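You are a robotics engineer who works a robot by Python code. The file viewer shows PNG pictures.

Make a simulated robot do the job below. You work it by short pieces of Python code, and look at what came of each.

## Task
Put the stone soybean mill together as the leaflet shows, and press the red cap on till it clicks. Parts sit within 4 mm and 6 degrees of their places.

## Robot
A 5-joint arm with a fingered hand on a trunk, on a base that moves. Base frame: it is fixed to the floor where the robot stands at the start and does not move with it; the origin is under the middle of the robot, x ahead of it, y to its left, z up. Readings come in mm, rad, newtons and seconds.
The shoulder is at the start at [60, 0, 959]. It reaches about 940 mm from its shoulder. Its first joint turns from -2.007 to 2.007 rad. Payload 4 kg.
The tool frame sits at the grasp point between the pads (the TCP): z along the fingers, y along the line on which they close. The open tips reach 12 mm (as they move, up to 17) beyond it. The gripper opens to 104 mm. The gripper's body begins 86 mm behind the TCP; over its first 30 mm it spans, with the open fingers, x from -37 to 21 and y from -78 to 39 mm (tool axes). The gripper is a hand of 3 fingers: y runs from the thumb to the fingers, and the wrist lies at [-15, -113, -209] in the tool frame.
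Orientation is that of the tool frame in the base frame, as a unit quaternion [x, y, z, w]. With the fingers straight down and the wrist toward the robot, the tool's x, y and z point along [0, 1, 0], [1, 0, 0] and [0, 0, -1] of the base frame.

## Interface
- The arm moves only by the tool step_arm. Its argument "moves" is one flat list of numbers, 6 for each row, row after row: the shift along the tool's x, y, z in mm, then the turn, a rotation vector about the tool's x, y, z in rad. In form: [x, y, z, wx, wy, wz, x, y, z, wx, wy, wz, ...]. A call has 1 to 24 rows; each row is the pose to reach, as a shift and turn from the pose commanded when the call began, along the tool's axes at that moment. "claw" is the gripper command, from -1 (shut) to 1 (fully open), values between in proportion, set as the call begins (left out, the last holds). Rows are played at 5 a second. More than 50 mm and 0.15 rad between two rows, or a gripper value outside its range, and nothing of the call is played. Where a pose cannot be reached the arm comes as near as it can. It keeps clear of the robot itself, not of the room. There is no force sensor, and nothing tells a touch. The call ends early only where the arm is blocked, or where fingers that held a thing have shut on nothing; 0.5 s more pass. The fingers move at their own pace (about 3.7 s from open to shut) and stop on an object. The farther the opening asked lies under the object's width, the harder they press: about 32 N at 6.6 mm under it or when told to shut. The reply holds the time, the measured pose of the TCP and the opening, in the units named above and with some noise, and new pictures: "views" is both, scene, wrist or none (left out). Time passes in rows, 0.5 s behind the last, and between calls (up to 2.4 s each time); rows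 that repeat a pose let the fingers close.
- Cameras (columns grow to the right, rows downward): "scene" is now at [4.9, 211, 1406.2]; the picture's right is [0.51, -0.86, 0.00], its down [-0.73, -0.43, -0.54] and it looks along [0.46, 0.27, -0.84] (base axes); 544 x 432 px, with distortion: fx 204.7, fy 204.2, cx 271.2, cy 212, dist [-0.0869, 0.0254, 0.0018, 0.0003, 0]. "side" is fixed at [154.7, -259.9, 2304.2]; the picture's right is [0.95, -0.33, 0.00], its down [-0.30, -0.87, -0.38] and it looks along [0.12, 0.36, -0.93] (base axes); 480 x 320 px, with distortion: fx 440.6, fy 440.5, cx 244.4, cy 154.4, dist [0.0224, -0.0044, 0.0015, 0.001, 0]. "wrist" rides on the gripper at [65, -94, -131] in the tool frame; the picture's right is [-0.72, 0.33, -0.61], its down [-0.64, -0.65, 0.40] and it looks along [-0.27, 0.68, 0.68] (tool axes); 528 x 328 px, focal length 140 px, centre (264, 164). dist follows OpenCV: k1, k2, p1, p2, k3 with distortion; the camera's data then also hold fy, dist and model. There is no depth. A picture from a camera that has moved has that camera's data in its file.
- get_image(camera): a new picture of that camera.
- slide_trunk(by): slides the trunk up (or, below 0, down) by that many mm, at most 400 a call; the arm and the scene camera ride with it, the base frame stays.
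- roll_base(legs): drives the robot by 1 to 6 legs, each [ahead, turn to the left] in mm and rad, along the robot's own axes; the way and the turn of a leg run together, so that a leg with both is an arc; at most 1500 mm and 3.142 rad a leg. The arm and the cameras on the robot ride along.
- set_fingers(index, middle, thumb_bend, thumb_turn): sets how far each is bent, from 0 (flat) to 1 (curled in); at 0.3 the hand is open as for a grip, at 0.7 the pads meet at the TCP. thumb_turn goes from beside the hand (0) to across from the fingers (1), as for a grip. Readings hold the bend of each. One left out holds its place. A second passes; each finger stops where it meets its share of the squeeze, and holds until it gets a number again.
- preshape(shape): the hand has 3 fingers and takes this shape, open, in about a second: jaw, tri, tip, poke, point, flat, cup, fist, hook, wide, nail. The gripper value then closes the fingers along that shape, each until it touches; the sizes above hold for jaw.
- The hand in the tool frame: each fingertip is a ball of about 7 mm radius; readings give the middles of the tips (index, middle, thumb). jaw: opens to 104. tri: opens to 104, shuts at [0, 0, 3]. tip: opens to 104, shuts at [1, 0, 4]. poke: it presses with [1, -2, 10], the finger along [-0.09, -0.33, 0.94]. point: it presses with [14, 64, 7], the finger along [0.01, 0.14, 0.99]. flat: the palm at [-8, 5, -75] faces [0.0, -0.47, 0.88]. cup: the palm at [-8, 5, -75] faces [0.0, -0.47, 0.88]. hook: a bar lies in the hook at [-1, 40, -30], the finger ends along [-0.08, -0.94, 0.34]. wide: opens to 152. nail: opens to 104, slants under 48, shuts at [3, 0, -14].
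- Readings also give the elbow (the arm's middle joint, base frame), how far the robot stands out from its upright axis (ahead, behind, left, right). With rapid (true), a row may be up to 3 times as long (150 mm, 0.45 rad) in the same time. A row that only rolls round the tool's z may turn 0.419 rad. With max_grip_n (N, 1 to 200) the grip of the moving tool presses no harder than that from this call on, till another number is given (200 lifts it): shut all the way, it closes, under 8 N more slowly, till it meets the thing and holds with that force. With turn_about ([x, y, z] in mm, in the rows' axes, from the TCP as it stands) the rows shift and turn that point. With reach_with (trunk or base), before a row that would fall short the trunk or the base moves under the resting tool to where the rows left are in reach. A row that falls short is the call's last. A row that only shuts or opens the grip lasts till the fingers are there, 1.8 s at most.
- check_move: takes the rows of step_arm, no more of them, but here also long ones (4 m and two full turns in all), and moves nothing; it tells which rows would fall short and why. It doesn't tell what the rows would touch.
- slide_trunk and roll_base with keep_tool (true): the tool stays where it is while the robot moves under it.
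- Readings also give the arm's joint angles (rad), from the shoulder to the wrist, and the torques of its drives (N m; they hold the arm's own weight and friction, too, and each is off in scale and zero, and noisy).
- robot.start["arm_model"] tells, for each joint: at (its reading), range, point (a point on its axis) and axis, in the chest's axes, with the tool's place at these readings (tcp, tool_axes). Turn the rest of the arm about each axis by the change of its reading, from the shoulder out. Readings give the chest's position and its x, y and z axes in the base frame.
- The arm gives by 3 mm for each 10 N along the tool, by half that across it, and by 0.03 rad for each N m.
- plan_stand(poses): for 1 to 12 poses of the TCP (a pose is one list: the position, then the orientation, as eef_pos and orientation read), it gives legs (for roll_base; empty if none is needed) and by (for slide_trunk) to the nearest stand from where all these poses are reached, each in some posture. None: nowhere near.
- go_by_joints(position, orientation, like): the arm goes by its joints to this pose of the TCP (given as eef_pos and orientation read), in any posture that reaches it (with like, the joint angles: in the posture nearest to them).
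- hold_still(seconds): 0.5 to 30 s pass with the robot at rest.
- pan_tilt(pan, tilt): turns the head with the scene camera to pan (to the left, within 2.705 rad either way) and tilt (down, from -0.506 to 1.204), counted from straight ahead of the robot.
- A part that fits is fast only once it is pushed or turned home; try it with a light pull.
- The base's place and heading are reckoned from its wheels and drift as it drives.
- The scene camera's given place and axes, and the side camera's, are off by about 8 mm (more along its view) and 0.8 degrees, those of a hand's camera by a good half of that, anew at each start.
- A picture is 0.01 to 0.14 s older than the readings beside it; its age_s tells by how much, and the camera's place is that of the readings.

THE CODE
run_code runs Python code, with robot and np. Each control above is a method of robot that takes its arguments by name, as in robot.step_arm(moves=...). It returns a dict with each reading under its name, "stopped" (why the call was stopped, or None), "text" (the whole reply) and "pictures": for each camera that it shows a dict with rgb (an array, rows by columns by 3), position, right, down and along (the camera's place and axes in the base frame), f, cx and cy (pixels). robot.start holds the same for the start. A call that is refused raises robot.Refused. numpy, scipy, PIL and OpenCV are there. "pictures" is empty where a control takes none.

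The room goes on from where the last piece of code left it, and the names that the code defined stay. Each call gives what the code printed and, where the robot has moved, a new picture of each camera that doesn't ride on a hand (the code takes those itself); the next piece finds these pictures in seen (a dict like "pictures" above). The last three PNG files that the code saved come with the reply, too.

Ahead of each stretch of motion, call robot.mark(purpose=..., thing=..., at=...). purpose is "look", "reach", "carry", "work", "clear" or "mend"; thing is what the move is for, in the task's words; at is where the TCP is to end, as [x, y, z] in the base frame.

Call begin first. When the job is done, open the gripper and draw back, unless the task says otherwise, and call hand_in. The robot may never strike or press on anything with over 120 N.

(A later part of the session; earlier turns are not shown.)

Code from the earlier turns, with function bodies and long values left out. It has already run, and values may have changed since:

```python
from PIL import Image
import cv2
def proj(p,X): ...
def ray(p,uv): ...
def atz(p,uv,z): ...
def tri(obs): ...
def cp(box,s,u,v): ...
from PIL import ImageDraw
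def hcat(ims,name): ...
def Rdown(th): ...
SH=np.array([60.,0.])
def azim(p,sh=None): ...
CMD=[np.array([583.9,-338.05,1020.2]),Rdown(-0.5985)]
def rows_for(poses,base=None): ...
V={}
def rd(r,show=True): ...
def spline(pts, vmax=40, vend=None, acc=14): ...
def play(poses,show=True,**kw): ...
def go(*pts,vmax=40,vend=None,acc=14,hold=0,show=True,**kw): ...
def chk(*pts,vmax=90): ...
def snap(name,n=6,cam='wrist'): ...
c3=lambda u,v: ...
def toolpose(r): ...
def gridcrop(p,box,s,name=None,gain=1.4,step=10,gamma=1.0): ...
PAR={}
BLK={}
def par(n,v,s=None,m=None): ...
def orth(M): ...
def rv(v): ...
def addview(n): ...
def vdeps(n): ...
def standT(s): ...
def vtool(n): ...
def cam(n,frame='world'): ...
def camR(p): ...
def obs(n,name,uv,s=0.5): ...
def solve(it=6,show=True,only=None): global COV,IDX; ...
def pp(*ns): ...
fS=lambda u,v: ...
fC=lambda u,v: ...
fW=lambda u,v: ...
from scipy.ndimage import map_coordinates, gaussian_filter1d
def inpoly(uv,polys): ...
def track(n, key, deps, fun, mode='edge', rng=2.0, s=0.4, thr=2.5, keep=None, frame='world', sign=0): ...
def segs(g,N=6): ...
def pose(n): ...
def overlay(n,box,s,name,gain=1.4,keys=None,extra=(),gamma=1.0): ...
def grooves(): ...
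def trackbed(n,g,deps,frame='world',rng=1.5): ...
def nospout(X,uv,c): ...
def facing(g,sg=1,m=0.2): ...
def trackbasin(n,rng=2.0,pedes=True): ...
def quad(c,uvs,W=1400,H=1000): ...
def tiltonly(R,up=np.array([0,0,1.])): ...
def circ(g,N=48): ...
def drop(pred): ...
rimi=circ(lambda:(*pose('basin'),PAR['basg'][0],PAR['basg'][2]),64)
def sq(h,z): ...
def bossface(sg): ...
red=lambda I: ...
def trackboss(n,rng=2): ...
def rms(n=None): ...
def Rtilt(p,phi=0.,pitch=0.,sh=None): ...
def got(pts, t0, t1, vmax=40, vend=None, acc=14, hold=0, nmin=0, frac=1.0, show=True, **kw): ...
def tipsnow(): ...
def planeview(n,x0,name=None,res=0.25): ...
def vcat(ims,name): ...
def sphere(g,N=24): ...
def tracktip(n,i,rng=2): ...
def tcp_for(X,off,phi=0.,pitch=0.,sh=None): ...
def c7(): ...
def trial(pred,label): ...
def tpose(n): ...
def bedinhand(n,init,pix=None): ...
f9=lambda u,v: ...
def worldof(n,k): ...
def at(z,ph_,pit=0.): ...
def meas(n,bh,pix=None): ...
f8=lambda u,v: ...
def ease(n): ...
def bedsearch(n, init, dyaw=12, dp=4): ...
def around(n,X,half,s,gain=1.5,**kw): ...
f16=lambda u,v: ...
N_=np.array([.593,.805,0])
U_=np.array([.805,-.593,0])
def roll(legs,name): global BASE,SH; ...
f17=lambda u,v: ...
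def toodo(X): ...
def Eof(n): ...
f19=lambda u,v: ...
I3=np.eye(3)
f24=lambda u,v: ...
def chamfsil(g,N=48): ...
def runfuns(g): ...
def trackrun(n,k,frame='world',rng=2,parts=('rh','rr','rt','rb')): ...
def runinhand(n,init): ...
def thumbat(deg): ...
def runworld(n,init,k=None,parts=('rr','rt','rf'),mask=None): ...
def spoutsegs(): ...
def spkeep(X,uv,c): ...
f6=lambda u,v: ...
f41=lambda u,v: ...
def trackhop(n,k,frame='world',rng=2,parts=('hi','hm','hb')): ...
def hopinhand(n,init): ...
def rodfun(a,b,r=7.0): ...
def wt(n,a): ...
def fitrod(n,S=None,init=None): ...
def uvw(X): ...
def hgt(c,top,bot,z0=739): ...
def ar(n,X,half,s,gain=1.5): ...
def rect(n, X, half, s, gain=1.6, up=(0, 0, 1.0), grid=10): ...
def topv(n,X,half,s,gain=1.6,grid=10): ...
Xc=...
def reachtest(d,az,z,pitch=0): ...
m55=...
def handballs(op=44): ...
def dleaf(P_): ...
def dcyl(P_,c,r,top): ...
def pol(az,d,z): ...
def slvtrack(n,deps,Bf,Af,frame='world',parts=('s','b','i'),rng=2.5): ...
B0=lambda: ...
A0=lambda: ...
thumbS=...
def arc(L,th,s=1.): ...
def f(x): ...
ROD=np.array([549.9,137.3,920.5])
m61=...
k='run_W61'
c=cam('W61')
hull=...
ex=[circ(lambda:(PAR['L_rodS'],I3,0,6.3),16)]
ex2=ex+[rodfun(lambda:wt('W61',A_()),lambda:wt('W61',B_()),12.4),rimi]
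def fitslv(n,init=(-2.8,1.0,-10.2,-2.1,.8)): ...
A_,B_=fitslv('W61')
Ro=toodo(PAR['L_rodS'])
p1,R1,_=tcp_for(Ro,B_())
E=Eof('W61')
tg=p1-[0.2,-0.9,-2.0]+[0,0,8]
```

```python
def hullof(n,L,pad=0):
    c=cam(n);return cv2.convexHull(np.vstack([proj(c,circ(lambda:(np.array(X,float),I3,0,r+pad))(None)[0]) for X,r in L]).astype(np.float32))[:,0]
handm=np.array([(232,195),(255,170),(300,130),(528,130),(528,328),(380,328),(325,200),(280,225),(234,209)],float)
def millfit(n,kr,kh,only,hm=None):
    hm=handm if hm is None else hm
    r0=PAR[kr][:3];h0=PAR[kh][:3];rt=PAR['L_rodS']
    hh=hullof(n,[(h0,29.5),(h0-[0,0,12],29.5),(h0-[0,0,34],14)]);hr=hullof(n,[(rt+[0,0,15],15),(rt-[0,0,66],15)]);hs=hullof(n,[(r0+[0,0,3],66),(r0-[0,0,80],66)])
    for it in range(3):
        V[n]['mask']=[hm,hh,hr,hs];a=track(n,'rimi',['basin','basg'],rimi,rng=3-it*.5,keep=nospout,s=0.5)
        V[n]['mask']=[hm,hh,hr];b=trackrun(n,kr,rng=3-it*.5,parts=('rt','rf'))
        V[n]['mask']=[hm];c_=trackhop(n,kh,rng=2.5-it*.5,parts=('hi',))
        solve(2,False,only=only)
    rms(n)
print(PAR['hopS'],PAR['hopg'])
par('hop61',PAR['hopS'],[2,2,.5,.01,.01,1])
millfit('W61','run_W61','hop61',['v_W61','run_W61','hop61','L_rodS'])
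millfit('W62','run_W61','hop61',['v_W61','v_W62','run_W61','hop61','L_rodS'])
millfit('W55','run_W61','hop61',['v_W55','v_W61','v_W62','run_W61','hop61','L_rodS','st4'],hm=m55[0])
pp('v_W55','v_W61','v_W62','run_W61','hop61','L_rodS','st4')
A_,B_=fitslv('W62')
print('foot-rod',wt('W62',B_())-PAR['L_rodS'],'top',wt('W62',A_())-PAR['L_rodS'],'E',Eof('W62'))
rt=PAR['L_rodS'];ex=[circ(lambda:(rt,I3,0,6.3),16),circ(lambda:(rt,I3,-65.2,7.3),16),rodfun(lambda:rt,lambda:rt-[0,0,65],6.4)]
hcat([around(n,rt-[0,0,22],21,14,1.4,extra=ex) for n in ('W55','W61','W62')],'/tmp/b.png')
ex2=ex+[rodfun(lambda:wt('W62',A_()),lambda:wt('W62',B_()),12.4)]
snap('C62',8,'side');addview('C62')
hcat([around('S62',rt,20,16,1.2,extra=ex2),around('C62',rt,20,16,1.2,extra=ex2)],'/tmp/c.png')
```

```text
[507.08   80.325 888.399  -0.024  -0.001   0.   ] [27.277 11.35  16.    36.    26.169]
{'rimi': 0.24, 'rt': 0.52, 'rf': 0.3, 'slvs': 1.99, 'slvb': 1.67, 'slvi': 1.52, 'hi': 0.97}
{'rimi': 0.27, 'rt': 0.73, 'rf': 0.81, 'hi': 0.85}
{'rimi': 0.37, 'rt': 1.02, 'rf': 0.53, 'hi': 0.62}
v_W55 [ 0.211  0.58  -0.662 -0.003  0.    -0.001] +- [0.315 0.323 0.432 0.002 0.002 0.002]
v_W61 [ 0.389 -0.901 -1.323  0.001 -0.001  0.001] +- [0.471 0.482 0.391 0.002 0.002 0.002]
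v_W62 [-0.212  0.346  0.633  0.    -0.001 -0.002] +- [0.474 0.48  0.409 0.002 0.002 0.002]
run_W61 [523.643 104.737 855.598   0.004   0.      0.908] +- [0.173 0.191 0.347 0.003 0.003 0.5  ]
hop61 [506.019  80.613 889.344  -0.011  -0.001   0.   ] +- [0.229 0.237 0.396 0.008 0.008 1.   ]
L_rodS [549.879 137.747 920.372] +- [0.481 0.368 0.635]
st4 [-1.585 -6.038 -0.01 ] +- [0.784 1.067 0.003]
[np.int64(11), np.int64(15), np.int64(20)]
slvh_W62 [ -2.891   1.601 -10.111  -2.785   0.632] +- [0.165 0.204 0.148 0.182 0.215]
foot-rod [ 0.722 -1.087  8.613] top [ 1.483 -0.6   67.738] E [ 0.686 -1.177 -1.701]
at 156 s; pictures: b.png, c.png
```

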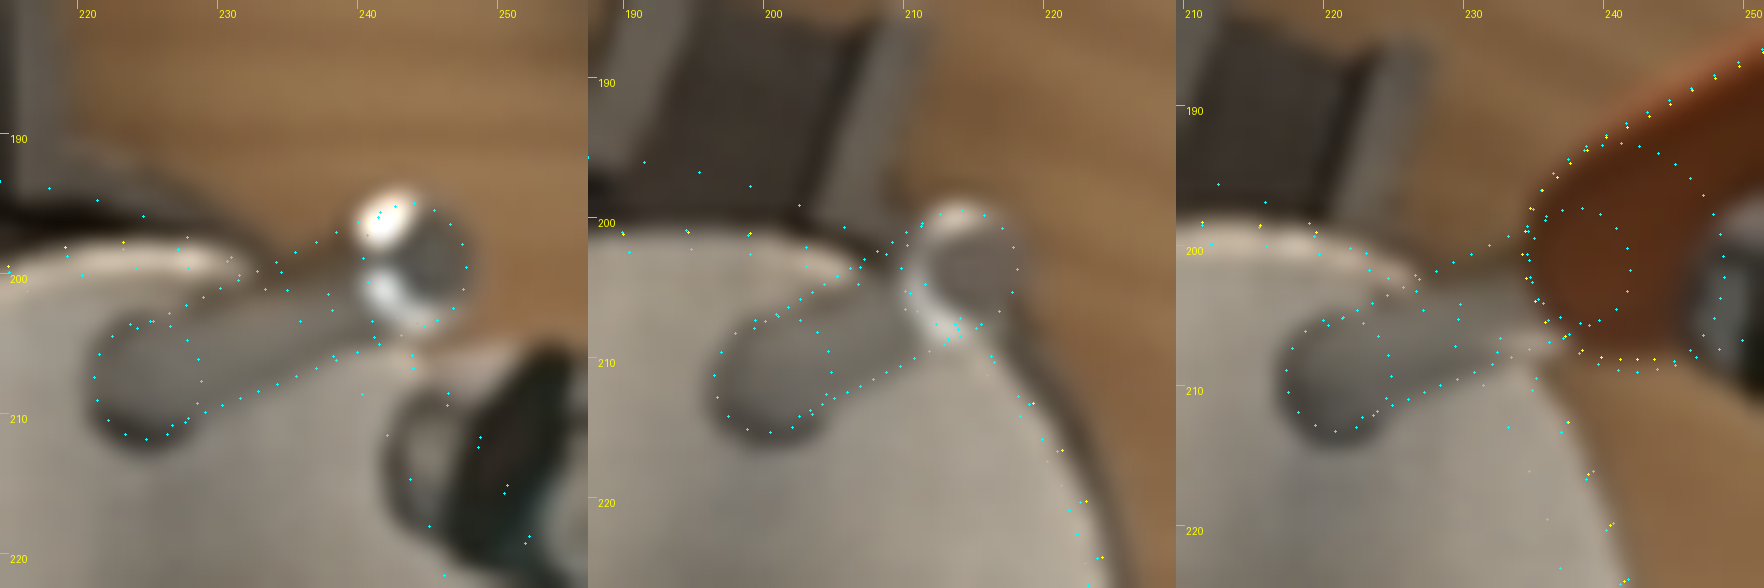

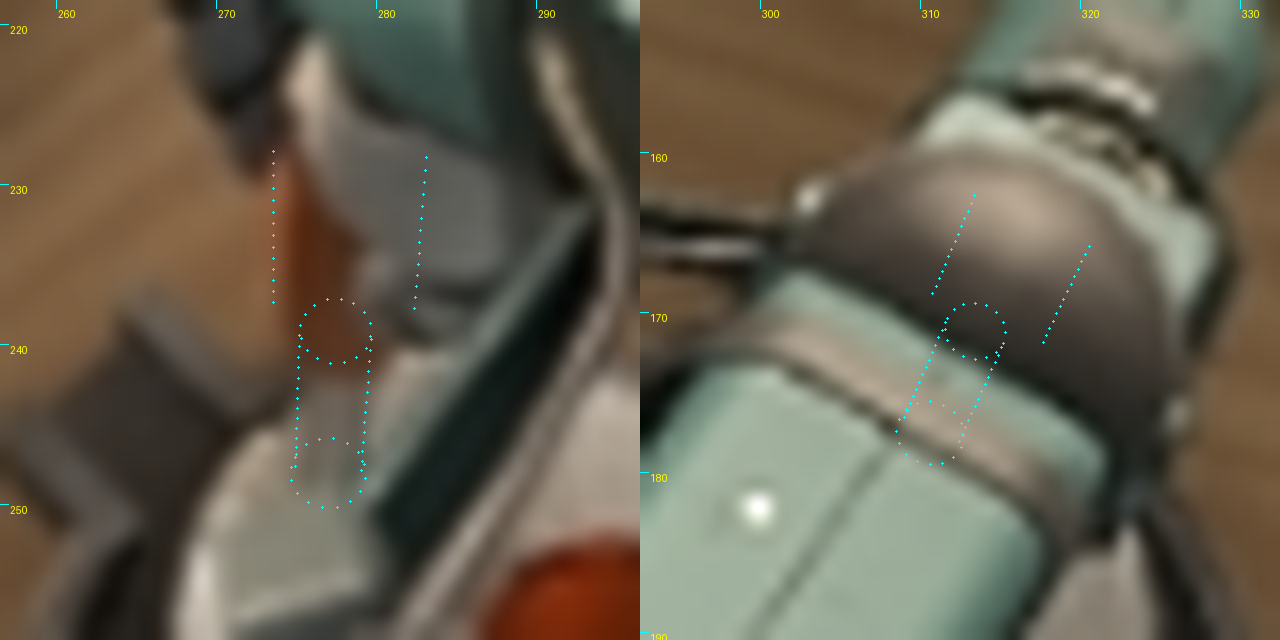

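```python
r=go(CMD[0]+[-.6,.7,-5],CMD[0]+[-.7,.7,-19],vmax=5,vend=4,acc=3)
snap('W63',8);addview('W63')
A_,B_=fitslv('W63');print(V['W63']['t0']-CMD[0])
hcat([gridcrop(V[n],(210,170,290,225),10,None,1.4) for n in ('W62','W63')],'/tmp/b.png')
```

```text
t 157.4 stop None pos [546.0, 146.5, 958.6] err [-0.183 -3.324 -2.097] rot err(tool,deg) [-0.104  0.049  0.157] open 18.9
  q [-1.045, -0.237, 0.0, 2.473, 0.0, 0.258, 0.002] tau [0.14, -3.82, 0.24, -6.56, -0.05, -0.64, -0.15] tips [[5.9, 15.6, 4.2], [-10.4, 14.9, 4.2], [0.7, -19.4, 4.0]] chest [211.6, -78.8, 1017.6]
[np.int64(12), np.int64(15), np.int64(20)]
slvh_W63 [ -2.58    1.692 -10.125  -3.326   0.852] +- [0.163 0.201 0.148 0.181 0.211]
[ 0.004 -2.497 -1.725]
at 157 s; pictures: scene, side, b.png
```

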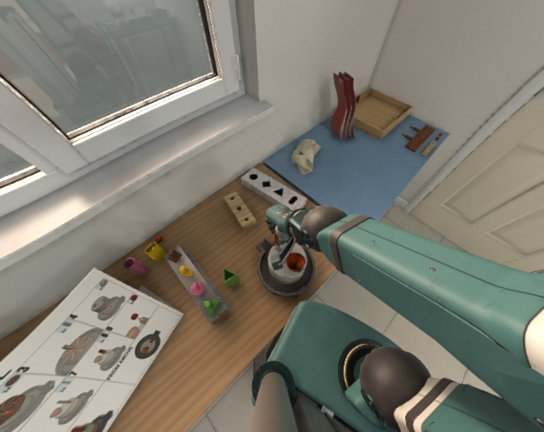

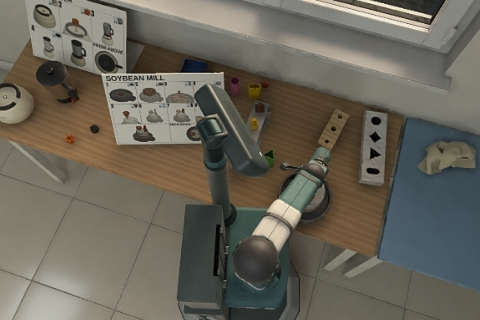

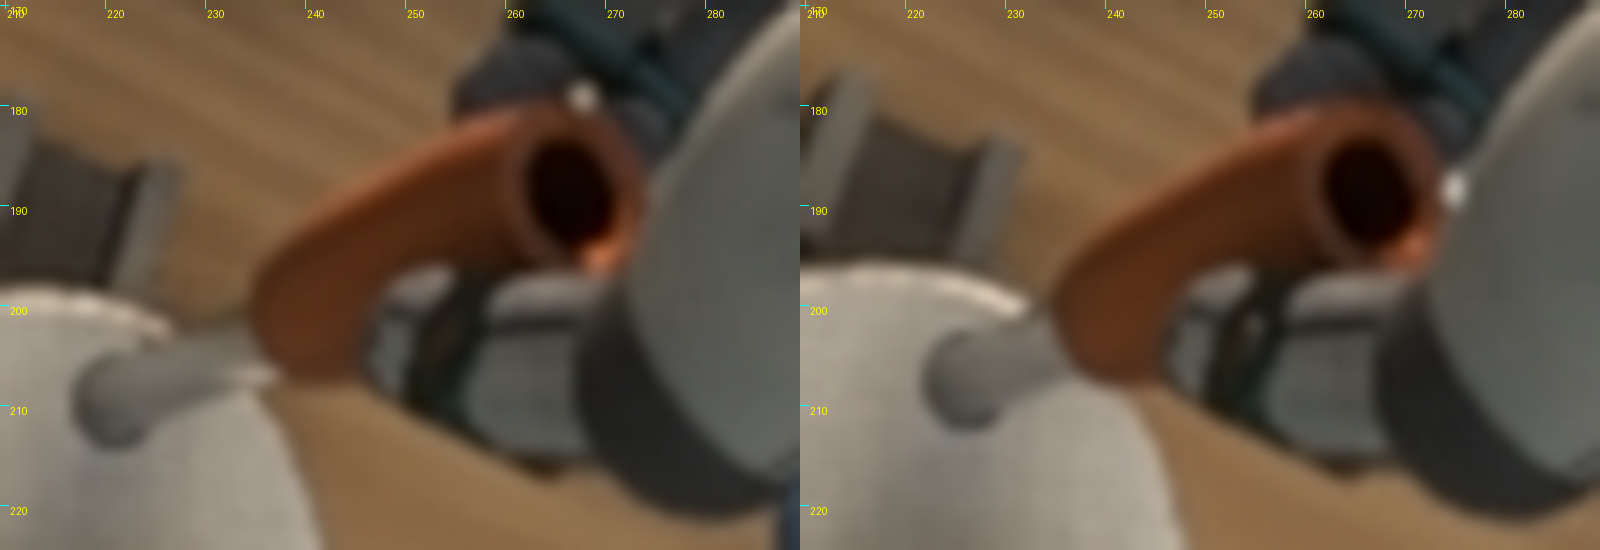

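```python
tg=np.r_[CMD[0][:2]+[0.1,0.4],904.6]
print(chk(tg))
r=go(tg,vmax=11,vend=3,acc=4)
snap('W64',8);addview('W64')
A_,B_=fitslv('W64');print(V['W64']['t0']-CMD[0])
hcat([gridcrop(V[n],(210,170,290,225),10,None,1.4) for n in ('W63','W64')],'/tmp/b.png')
```

```text
every row is in reach
fingertips at the last pose, as now bent (base frame): [[555.0, 163.0, 898.0], [565.0, 149.0, 898.0], [532.0, 137.0, 899.0]]
t 159.3 stop None pos [546.0, 148.5, 901.9] err [-0.283 -1.724 -2.7  ] rot err(tool,deg) [-0.104  0.049  0.195] open 18.9
  q [-1.045, -0.098, 0.0, 2.546, 0.0, 0.047, 0.002] tau [-0.13, -5.25, 0.83, -6.06, 0.01, -0.64, -0.11] tips [[5.9, 15.6, 4.2], [-10.4, 14.9, 4.2], [-0.5, -19.0, 3.2]] chest [211.7, -78.7, 1017.6]
[np.int64(13), np.int64(14), np.int64(14)]
slvh_W64 [ -1.66   -1.096 -10.137  -3.864   1.592] +- [0.164 0.255 0.148 0.183 0.214]
[-0.273 -1.605 -2.636]
at 159 s; pictures: scene, side, b.png
```

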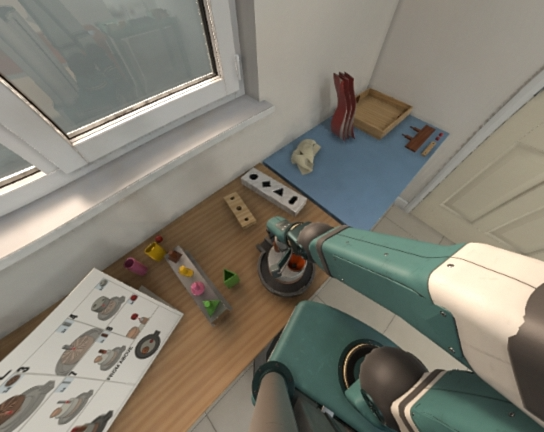

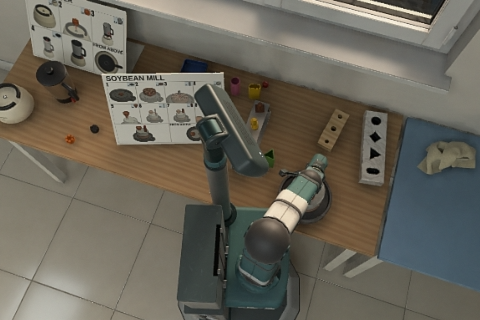

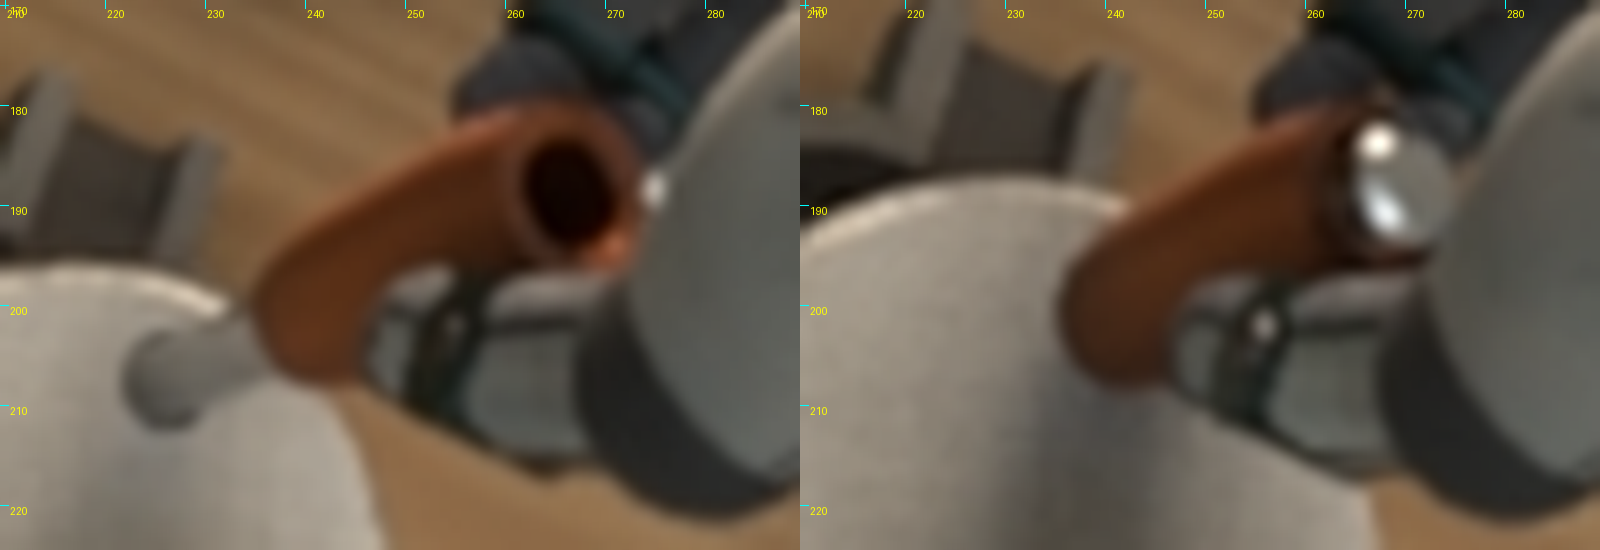

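```python
p0=CMD[0].copy();pe=p0+[4,6,52]
robot.mark(purpose='clear',thing='handle sleeve',at=[float(x) for x in pe])
P_=[p0+d for d in np.array([[0,0,-.7],[0,0,-.7],[0,0,0],[0,0,4],[0,0,13],[0,0,25],[.5,.7,37],[2,3,47],[4,6,52]])]
r=play([(q,Rdown(azim(q))) for q in P_],claw=-0.29)
snap('W65',10);addview('W65');snap('S65',8,'scene');addview('S65')
gridcrop(V['W65'],(150,160,300,300),8,'/tmp/b.png',1.3)
def wv(u,v,z): return np.r_[u*U_[:2]+v*N_[:2],z]
exs=[segs(lambda:(np.zeros(3),I3,[[wv(-600,814,z),wv(500,814,z)] for z in (1000,1022)]+[[wv(-600,853,739),wv(600,853,739)]]),60)]
hcat([overlay('W47',(200,0,460,180),3,None,1.2,extra=exs),overlay('W65',(100,0,460,180),3,None,1.2,extra=exs)],'/tmp/a.png')
```

```text
t 162.2 stop None pos [552.2, 155.3, 954.4] err [ 1.917 -0.924 -2.2  ] rot err(tool,deg) [-0.152 -0.055 -0.001] open 35.1
  q [-1.052, -0.202, 0.0, 2.457, 0.0, 0.241, 0.0] tau [-0.65, -4.42, 0.35, -6.78, -0.04, -0.68, -0.04] tips [[6.4, 26.0, 3.9], [-10.8, 25.9, 4.8], [0.0, -27.9, 3.6]] chest [211.6, -78.7, 1017.6]
at 162 s; pictures: scene, side, b.png, a.png
```

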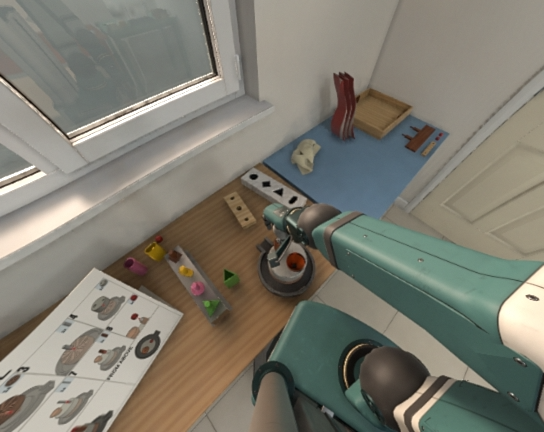

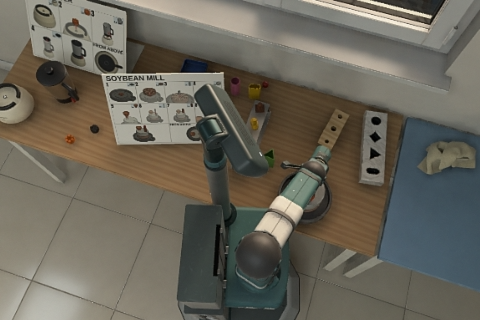

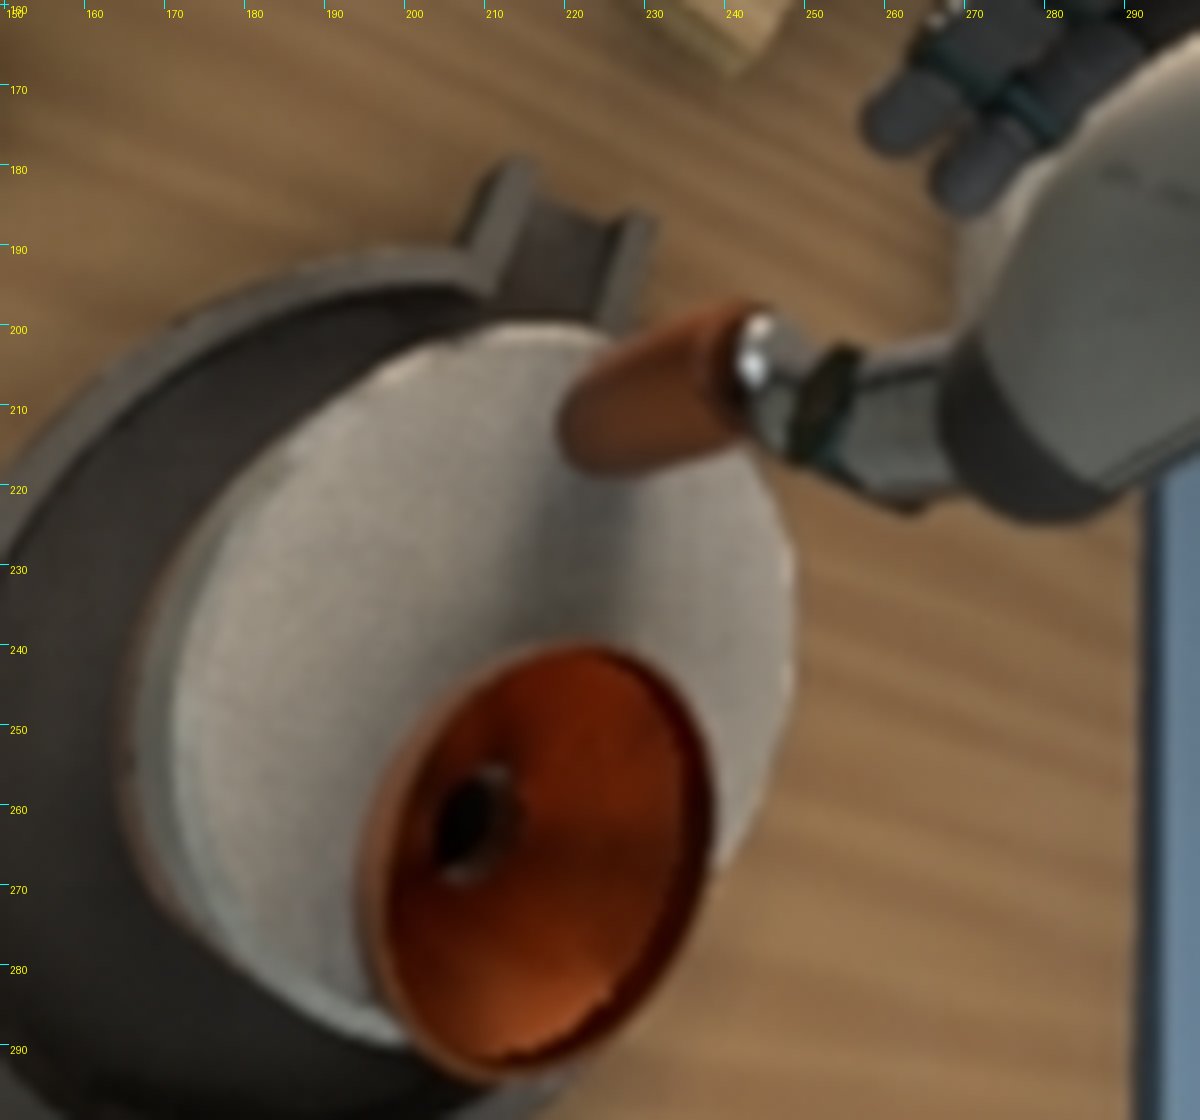

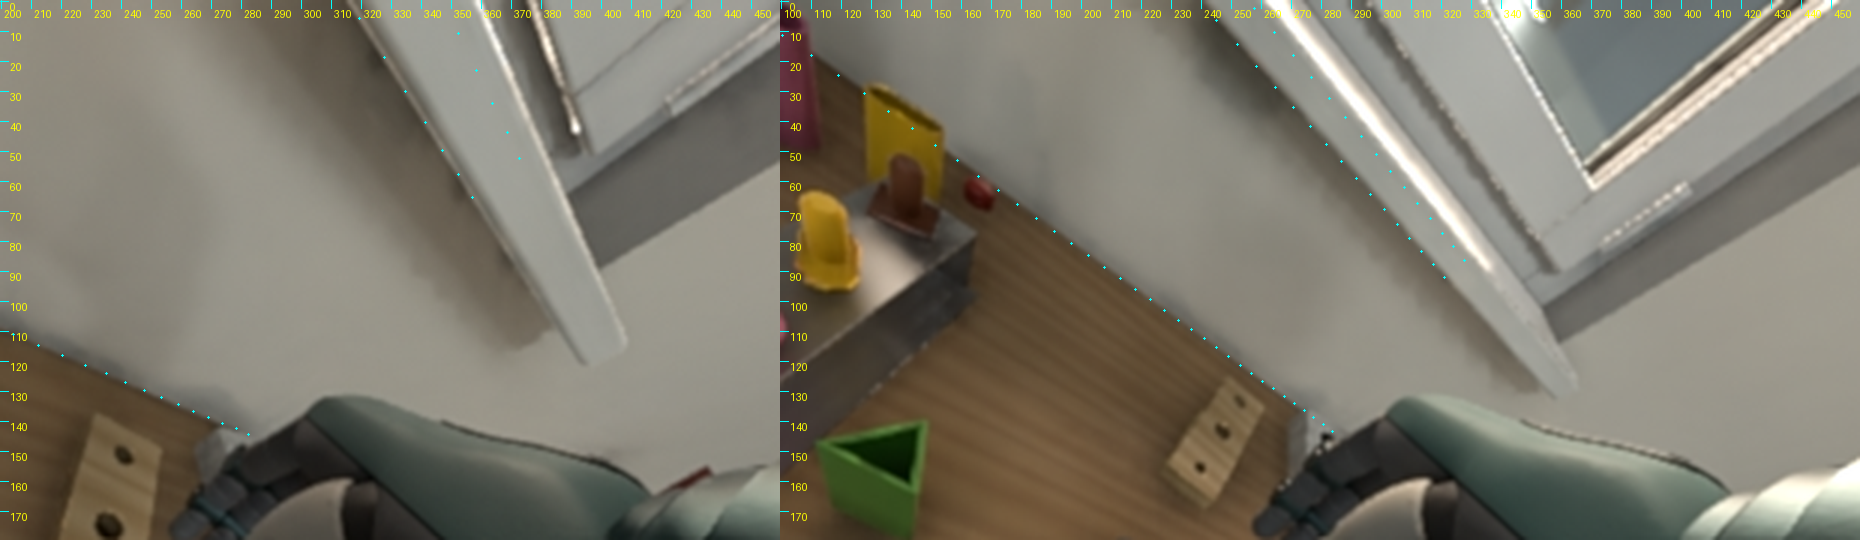

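```python
hm65=np.array([(240,205),(255,168),(300,130),(528,130),(528,328),(380,328),(325,200),(280,228),(244,222)],float)
par('run_W65',PAR['run_W61'],[3,3,.2,.002,.002,.5]);par('hop65',PAR['hop61'],[2,2,.2,.01,.01,1])
millfit('W65','run_W65','hop65',['v_W65','run_W65','hop65'],hm=hm65);pp('v_W65','run_W65','hop65')
par('slvS',[550,137.5,855.5],[3,3,.2]);Bs=lambda:PAR['slvS'];As=lambda:PAR['slvS']+[0,0,PAR['slvg'][0]]
for it in range(3):m=slvtrack('W65',['slvS','slvg'],Bs,As,parts=('s','b'));solve(2,False,only=['slvS'])
pp('slvS');print('rod top',atz(cam('W65'),(245.9,203.9),920.4))
for k1,k2 in (('run_W61','hop61'),('run_W65','hop65')):
    d=PAR[k1][:2]-PAR[k2][:2];print('yaw from hopper',np.degrees(np.arctan2(d[1],d[0])))
d=PAR['slvS'][:2]-PAR['hop65'][:2];print('yaw hopper->sleeve',np.degrees(np.arctan2(d[1],d[0])))
for a,b in (((395,121),(359.5,133)),((409,115),(366.5,127))):
    X,e=tri([(cam('W47'),a),(cam('W65'),b)]);print(uvw(X),e)
print('tray',hgt(cam('W65'),(165.5,77.5),(164,98)))
exs=[segs(lambda:(np.zeros(3),I3,[[wv(-600,v,z),wv(700,v,z)] for v,z in ((814,1002),(814,1030))]),120)]
hcat([overlay('S61',(0,60,300,260),3,None,1.0,extra=exs),overlay('W34',(150,0,450,200),3,None,1.2,keys=[],extra=exs)],'/tmp/a.png')
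hcat([topv('S61',(500,540,826),90,4,1.3,grid=20),topv('S61',(500,540,790),90,4,1.3,grid=20)],'/tmp/b.png')
```

```text
{'rimi': 0.2, 'rt': 1.26, 'rf': 0.93, 'hi': 0.61}
v_W65 [-0.308  0.197 -0.516  0.001  0.001 -0.   ] +- [0.386 0.398 0.387 0.002 0.002 0.002]
run_W65 [523.668 104.618 855.619   0.004   0.      0.908] +- [0.284 0.286 0.193 0.002 0.002 0.5  ]
hop65 [506.071  80.571 889.391  -0.015  -0.003   0.   ] +- [0.351 0.325 0.196 0.009 0.009 1.   ]
slvS [549.544 136.423 855.421] +- [0.217 0.103 0.199]
rod top [549.329 137.402 920.4  ]
yaw from hopper 53.84983403152057
yaw from hopper 53.80577564837724
yaw hopper->sleeve 52.104307693086035
[ 720.414  812.16  1003.932] [np.float64(0.030243219569782157), np.float64(0.030243219570138133)]
[ 700.663  801.44  1030.732] [np.float64(2.519831610691828), np.float64(2.5198316106920617)]
tray (array([530.467, 480.356, 739.   ]), np.float64(806.0), np.float64(2.15))
at 162 s; pictures: a.png, b.png
```

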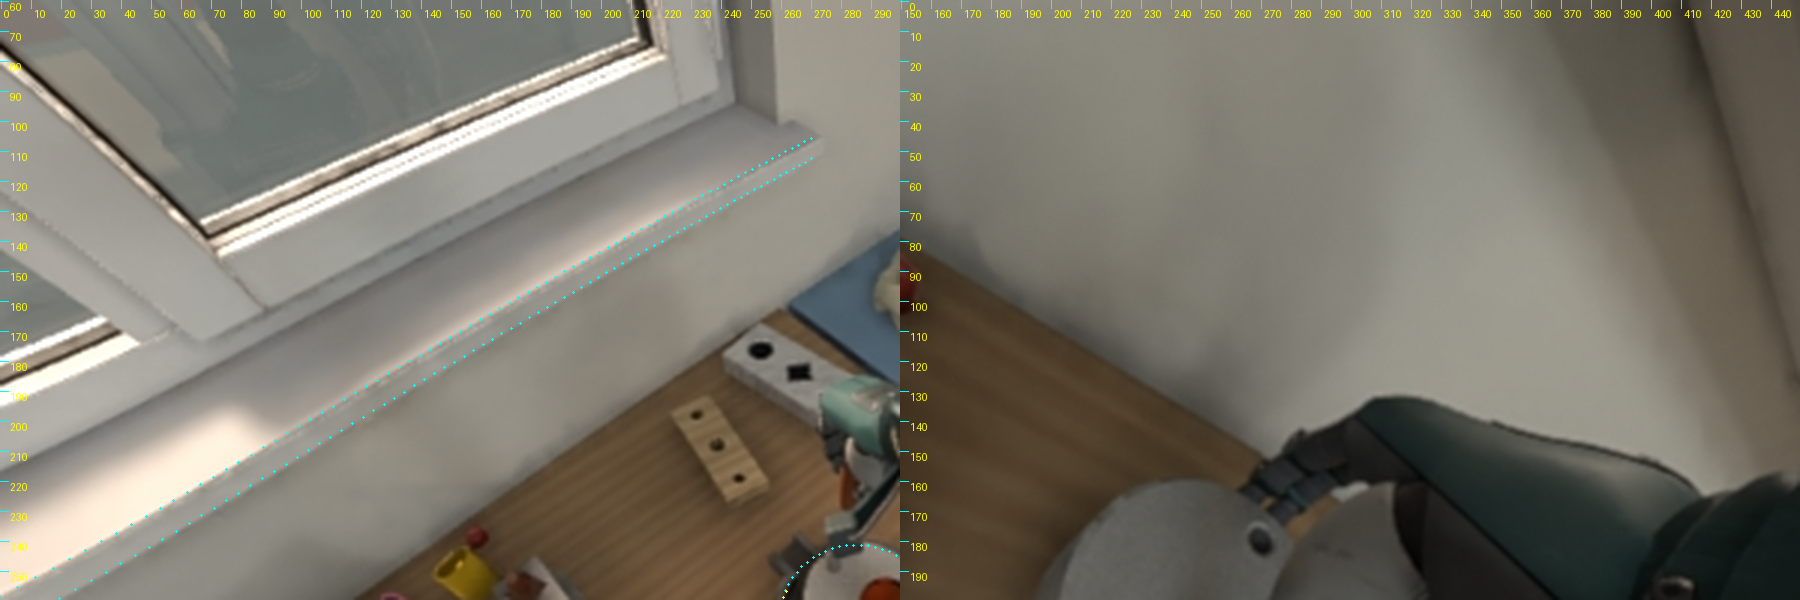

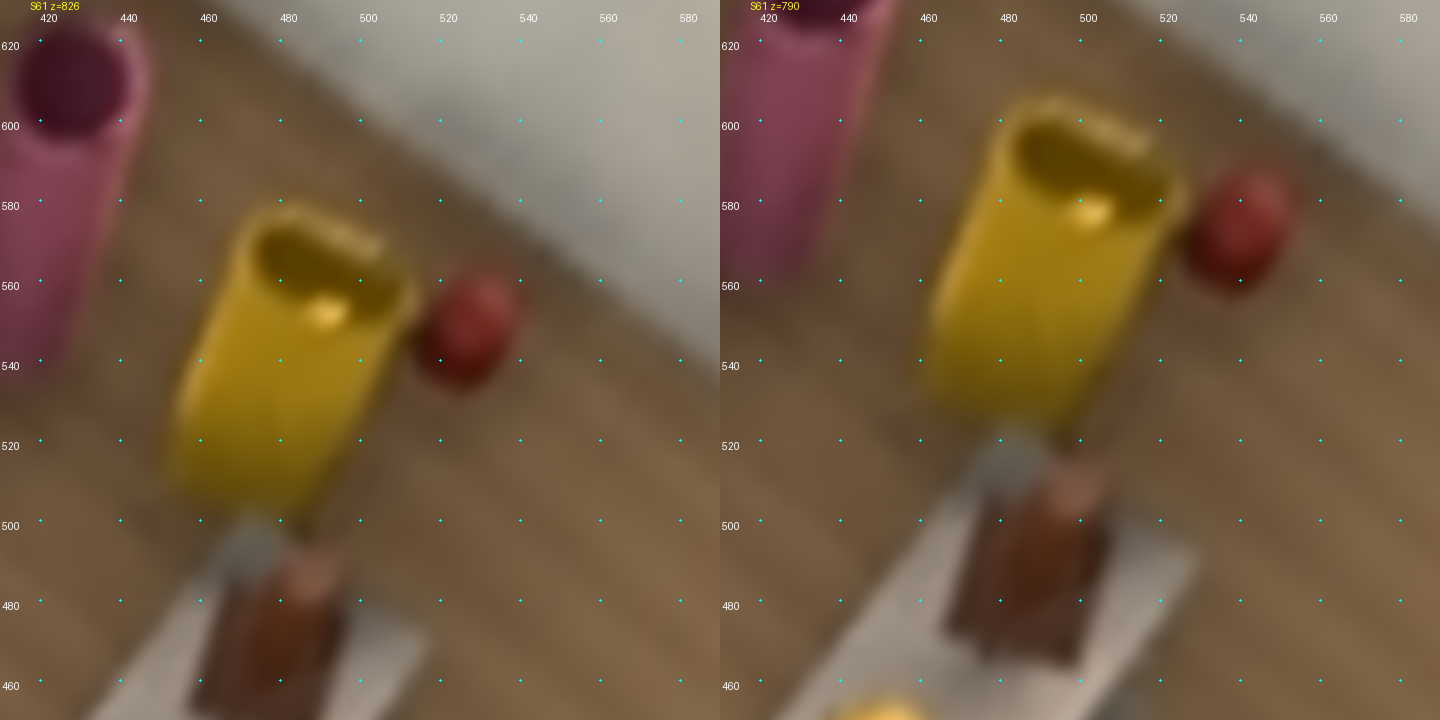

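```python
ts4,Rs4=standT('st4')
def tow(P_): return ts4+np.asarray(P_)@Rs4.T
def dseg(P_,a,b,r,top):
    a,b=np.array(a,float),np.array(b,float);d=P_[:,:2]-a;e=b-a;s=np.clip(d@e/(e@e+1e-9),0,1)
    h=np.linalg.norm(d-s[:,None]*e,axis=1)-r;return np.where((h<0)&(P_[:,2]<top),h,np.hypot(np.maximum(h,0),np.maximum(P_[:,2]-top,0)))
def clear(q,R,op=36):
    HB=handballs(op);P_=tow(q+[0,-1.5,-3]+HB[:,:3]@R.T);r=HB[:,3];v=P_[:,:2]@N_[:2]
    sill=np.hypot(np.maximum(810-v,0),np.maximum(np.maximum(1002-P_[:,2],P_[:,2]-1032),0))
    dt=dseg(P_,(482,569),(502.5,561),13,827)-r
    return dict(tube=round(dt.min(),1),i=int(dt.argmin()),sill=round((sill-r).min()),wall=round((858-v-r).min()),tray=round((dseg(P_,(345,285),(495,480),36,806)-r).min()),green=round((dseg(P_,(445,285),(445,285),32,842)-r).min()),rod=round((dseg(P_,(550,137),(550,137),13,921)-r).min()),leaf=round((dleaf(np.array([toodo3(p) for p in P_]))-r).min()))
ts3,Rs3=standT('st3');toodo3=lambda X:Rs3.T@(X-ts3)
Co=toodo([*PAR['L_cap'][:2],739+10]);print(Co)
for pit in (0,3,6,9):
    p,R,_=tcp_for(Co,[-2.3,.5,3.7],0,np.radians(pit));q=p-[0,-1.5,-3];print(pit,np.round(p),clear(q,R),clear(q,R,20),clear(q+[0,0,25],R))
# wall: where its shading meets the table, and the sill's underside
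for n,px in (('W47',(383,110)),('W65',(352,128))):
    c=cam(n);print(n,uvw(atz(c,px,1003)))
print(uvw(atz(cam('S61'),(265,100),1031)),uvw(atz(cam('S61'),(258.5,101.5),1031)),uvw(atz(cam('S61'),(273.5,106),1031)))
```

```text
[549.066 613.32  749.   ]
0 [547. 614. 753.] {'tube': np.float64(5.5), 'i': 12, 'sill': 66, 'wall': -11, 'tray': 52, 'green': 183, 'rod': 306, 'leaf': 74} {'tube': np.float64(8.4), 'i': 12, 'sill': 66, 'wall': -3, 'tray': 57, 'green': 183, 'rod': 306, 'leaf': 74} {'tube': np.float64(8.3), 'i': 10, 'sill': 52, 'wall': -11, 'tray': 55, 'green': 198, 'rod': 310, 'leaf': 68}
3 [547. 614. 753.] {'tube': np.float64(8.9), 'i': 12, 'sill': 55, 'wall': -13, 'tray': 56, 'green': 196, 'rod': 317, 'leaf': 77} {'tube': np.float64(12.0), 'i': 12, 'sill': 55, 'wall': -5, 'tray': 62, 'green': 196, 'rod': 317, 'leaf': 77} {'tube': np.float64(10.3), 'i': 10, 'sill': 42, 'wall': -13, 'tray': 58, 'green': 210, 'rod': 321, 'leaf': 70}
6 [547. 614. 753.] {'tube': np.float64(12.1), 'i': 11, 'sill': 44, 'wall': -15, 'tray': 58, 'green': 208, 'rod': 327, 'leaf': 80} {'tube': np.float64(15.8), 'i': 12, 'sill': 44, 'wall': -9, 'tray': 65, 'green': 208, 'rod': 327, 'leaf': 80} {'tube': np.float64(12.4), 'i': 10, 'sill': 32, 'wall': -15, 'tray': 61, 'green': 222, 'rod': 332, 'leaf': 73}
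9 [547. 614. 753.] {'tube': np.float64(14.6), 'i': 10, 'sill': 31, 'wall': -16, 'tray': 61, 'green': 221, 'rod': 339, 'leaf': 84} {'tube': np.float64(19.7), 'i': 12, 'sill': 31, 'wall': -15, 'tray': 69, 'green': 221, 'rod': 339, 'leaf': 84} {'tube': np.float64(14.6), 'i': 10, 'sill': 21, 'wall': -16, 'tray': 62, 'green': 233, 'rod': 343, 'leaf': 76}
W47 [12520.222  8120.105  1003.   ]
W65 [ 653.139  782.983 1003.   ]
[ 709.135  856.502 1031.   ] [ 683.533  866.113 1031.   ] [ 701.765  801.545 1031.   ]
at 162 s; pictures: none, as the robot has not moved
```

```python
par('rev',[690,868],[50,50])
revf=segs(lambda:(np.zeros(3),I3,[[wv(*PAR['rev'],1045),wv(*PAR['rev'],1250)]]),24)
for n,px in (('W47',(401,88.5)),('W65',(360,113.5)),('S61',(258.5,101))):obs(n,'revb',px,.7)
PAR['L_revb'][:]=wv(690,868,1031);solve(5,only=['L_revb']);print(uvw(PAR['L_revb']));PAR['rev'][:]=uvw(PAR['L_revb'])[:2]
ns=[]
for n in V:
    if 'v_'+n not in PAR: continue
    c=cam(n);X=wv(*PAR['rev'],1080);uv=proj(c,X);H,W=c['rgb'].shape[:2]
    if (X-c['position'])@c['along']>0 and 8<uv[0]<W-8 and 8<uv[1]<(125 if V[n]['cam']=='wrist' else H-8):ns.append(n)
print(ns)
for it in range(3):
    m=[int(track(n,'rev',['rev'],revf,rng=3,s=1.0)) for n in ns];solve(2,False,only=['rev'])
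print(m);pp('rev');print({n:round(float(np.mean(BLK[('tr',n,'rev')][1]())),1) for n in ns if len(BLK[('tr',n,'rev')][1]())})
def toolplane(n,w,z,half=70,s=7,c0=(0,20),gain=1.5):
    t,R=vtool(w);c=cam(n);g=(np.arange(int(2*half*s))+.5)/s-half
    P_=np.stack(np.broadcast_arrays(c0[0]-g[:,None],c0[1]+g[None,:],z+0*g[None,:]),-1)
    uv=proj(c,t+P_.reshape(-1,3)@R.T).reshape(len(g),len(g),2)
    I=np.stack([map_coordinates(c['rgb'][...,k].astype(float),[uv[...,1],uv[...,0]],order=3) for k in range(3)],-1)
    im=Image.fromarray(np.clip(I*gain,0,255).astype(np.uint8));d=ImageDraw.Draw(im)
    for a in np.arange(-(half//10)*10,half+.1,10):
        for b in np.arange(-(half//10)*10,half+.1,10):
            u,w_=(a+half)*s,(b+half)*s;d.ellipse([u-1,w_-1,u+1,w_+1],fill=(0,255,255))
        d.text(((a+half)*s,12),'%d'%(c0[1]+a),fill=(255,255,0));d.text((2,(a+half)*s),'%d'%(c0[0]-a),fill=(255,255,0))
    v=R.T@(t-c['position']);d.text((30,0),'%s dir %s'%(n,np.round(v/v[2],2)),fill=(255,255,0));return im
hcat([toolplane('C56','W56',-45,50,6,(0,30)),toolplane('C60','W60',-45,50,6,(0,30)),toolplane('C55','W55',-45,50,6,(0,30))],'/tmp/a.png')
```

```text
chi2/n 0.98 6
[ 672.829  854.557 1040.693]
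['S0', 'C0', 'C5', 'C6', 'C9', 'C10', 'S11', 'C11', 'W13', 'C13', 'C15', 'C16', 'S16', 'C24', 'C25', 'S25', 'C29', 'C35', 'S35', 'W41', 'W42', 'C42', 'C43', 'C45', 'W47', 'W48', 'W49', 'S49', 'C49', 'W50', 'S50', 'C50', 'W51', 'S51', 'W52', 'S52', 'W53', 'W54', 'S54', 'C54', 'W55', 'S55', 'C55', 'S56', 'C56', 'S57', 'C57', 'S60', 'C60', 'W61', 'S61', 'C61', 'W62', 'S62', 'C62', 'W63', 'W64', 'W65', 'S65']
[24, 22, 22, 22, 22, 22, 24, 22, 24, 22, 22, 24, 24, 24, 24, 24, 24, 24, 24, 10, 17, 24, 24, 24, 18, 14, 21, 24, 24, 18, 24, 24, 17, 24, 14, 24, 13, 13, 24, 24, 19, 24, 24, 20, 24, 20, 24, 20, 24, 24, 24, 24, 24, 24, 24, 24, 24, 24, 24]
rev [688.84  868.861] +- [0.267 0.3  ]
{'S0': 0.0, 'C0': 0.3, 'C5': 0.2, 'C6': 0.3, 'C9': 0.3, 'C10': 0.2, 'S11': 0.0, 'C11': 0.3, 'W13': 0.2, 'C13': 0.3, 'C15': 0.3, 'C16': 0.3, 'S16': -0.0, 'C24': 0.8, 'C25': 0.2, 'S25': 0.0, 'C29': 0.2, 'C35': 0.2, 'S35': 0.0, 'W41': -0.3, 'W42': -0.2, 'C42': 0.2, 'C43': 0.2, 'C45': 0.2, 'W47': -0.8, 'W48': -0.7, 'W49': -0.4, 'S49': 0.2, 'C49': -0.0, 'W50': -0.7, 'S50': 0.2, 'C50': -0.0, 'W51': -0.4, 'S51': 0.1, 'W52': -0.3, 'S52': 0.2, 'W53': 0.1, 'W54': -0.7, 'S54': 0.5, 'C54': 0.0, 'W55': -0.3, 'S55': 0.2, 'C55': 0.0, 'S56': 0.2, 'C56': -0.0, 'S57': 0.2, 'C57': 0.0, 'S60': 0.3, 'C60': -0.0, 'W61': -0.1, 'S61': 0.2, 'C61': -0.0, 'W62': -0.1, 'S62': -0.0, 'C62': -0.0, 'W63': -0.4, 'W64': -0.1, 'W65': -0.3, 'S65': 0.0}
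at 162 s; pictures: a.png
```

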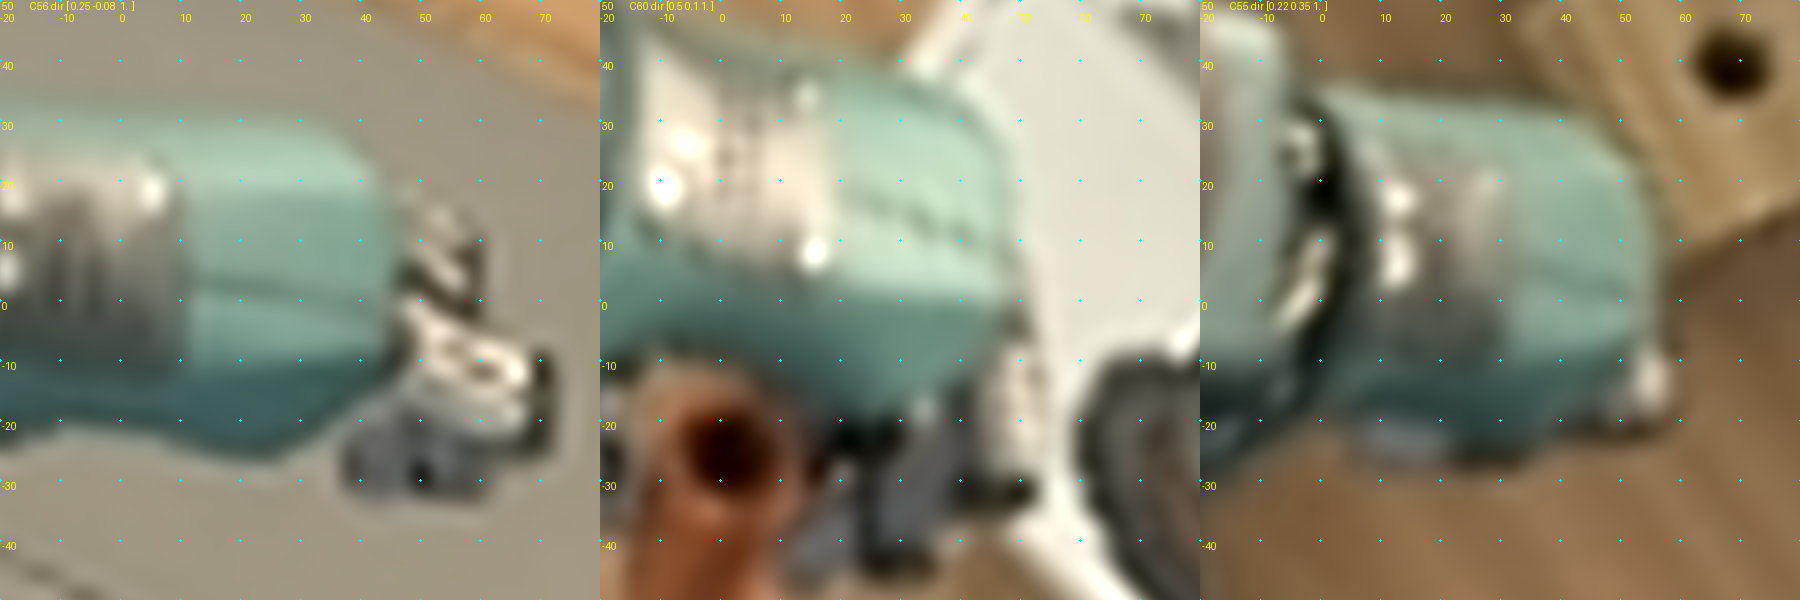

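```python
par('tbe',[853,853],[30,30])
tbf=segs(lambda:(np.zeros(3),I3,[[wv(60,PAR['tbe'][0],739),wv(520,PAR['tbe'][1],739)]]),40)
ns=['W16','W30','W31','W32','W33','W47','W48','W65','W55','W41','C56','S61']
for it in range(3):
    m=[int(track(n,'tbe',['tbe'],tbf,mode=red,thr=.7,rng=3,s=1.0)) for n in ns];solve(2,False,only=['tbe'])
print(m);pp('tbe')
par('sil',[812,812,1031],[30,30,10])
sif=segs(lambda:(np.zeros(3),I3,[[wv(-300,PAR['sil'][0],PAR['sil'][2]),wv(680,PAR['sil'][1],PAR['sil'][2])]]),40)
ns=['W47','W48','W65','W55','W41','C56','S61','S54','S56']
for it in range(3):
    m=[int(track(n,'sil',['sil'],sif,rng=2,s=1.0)) for n in ns];solve(2,False,only=['sil'])
print(m);pp('sil')
def handballs(ht=30,hf=29):
    L=[]
    def cap_(a,b,r1,r2,n=4):
        for s in np.linspace(0,1,n):L.append([*(np.array(a)*(1-s)+np.array(b)*s),r1*(1-s)+r2*s])
    k1=(1,-ht*.85-14,-17);k2=(3,-ht*.55-22,-45);k3=(2,-ht*.3-20,-72)
    cap_((0,-ht,3),k1,8,8.5,2);cap_(k1,k2,8.5,12,3);cap_(k2,k3,12,16,3);cap_(k3,(0,-30,-105),16,18,3)
    a=(10,.75*hf+20,-33);b=(-19,.82*hf+29.3,-33)
    cap_((6.3,hf,4),a,6.6,9,3);cap_(a,(10,20,-88),9,11,3);cap_((-11,hf,4),b,6.6,9,3);cap_(b,(-18,27,-88),9,11,3)
    cap_((-7,12,-105),(-12,-45,-125),27,33);cap_((-14,-60,-138),(-15,-113,-209),37,38);cap_((70,-104,-141),(20,-80,-165),20,10)
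    return np.array(L)
t,R=vtool('W56');HB=handballs()[:23]
ex=[sphere(lambda b=b:(t+R@b[:3],b[3]),24) for b in HB]
hcat([overlay('W56',(235,125,345,235),8,None,1.4,extra=ex),overlay('S56',(366,152,402,198),19,None,1.4,extra=ex)],'/tmp/a.png')
```

```text
[32, 34, 40, 40, 22, 39, 37, 39, 39, 34, 40, 40]
tbe [856.066 849.32 ] +- [0.261 0.384]
[11, 7, 16, 10, 9, 40, 33, 40, 36]
sil [ 820.165  810.032 1029.797] +- [0.898 0.648 0.175]
at 162 s; pictures: a.png
```

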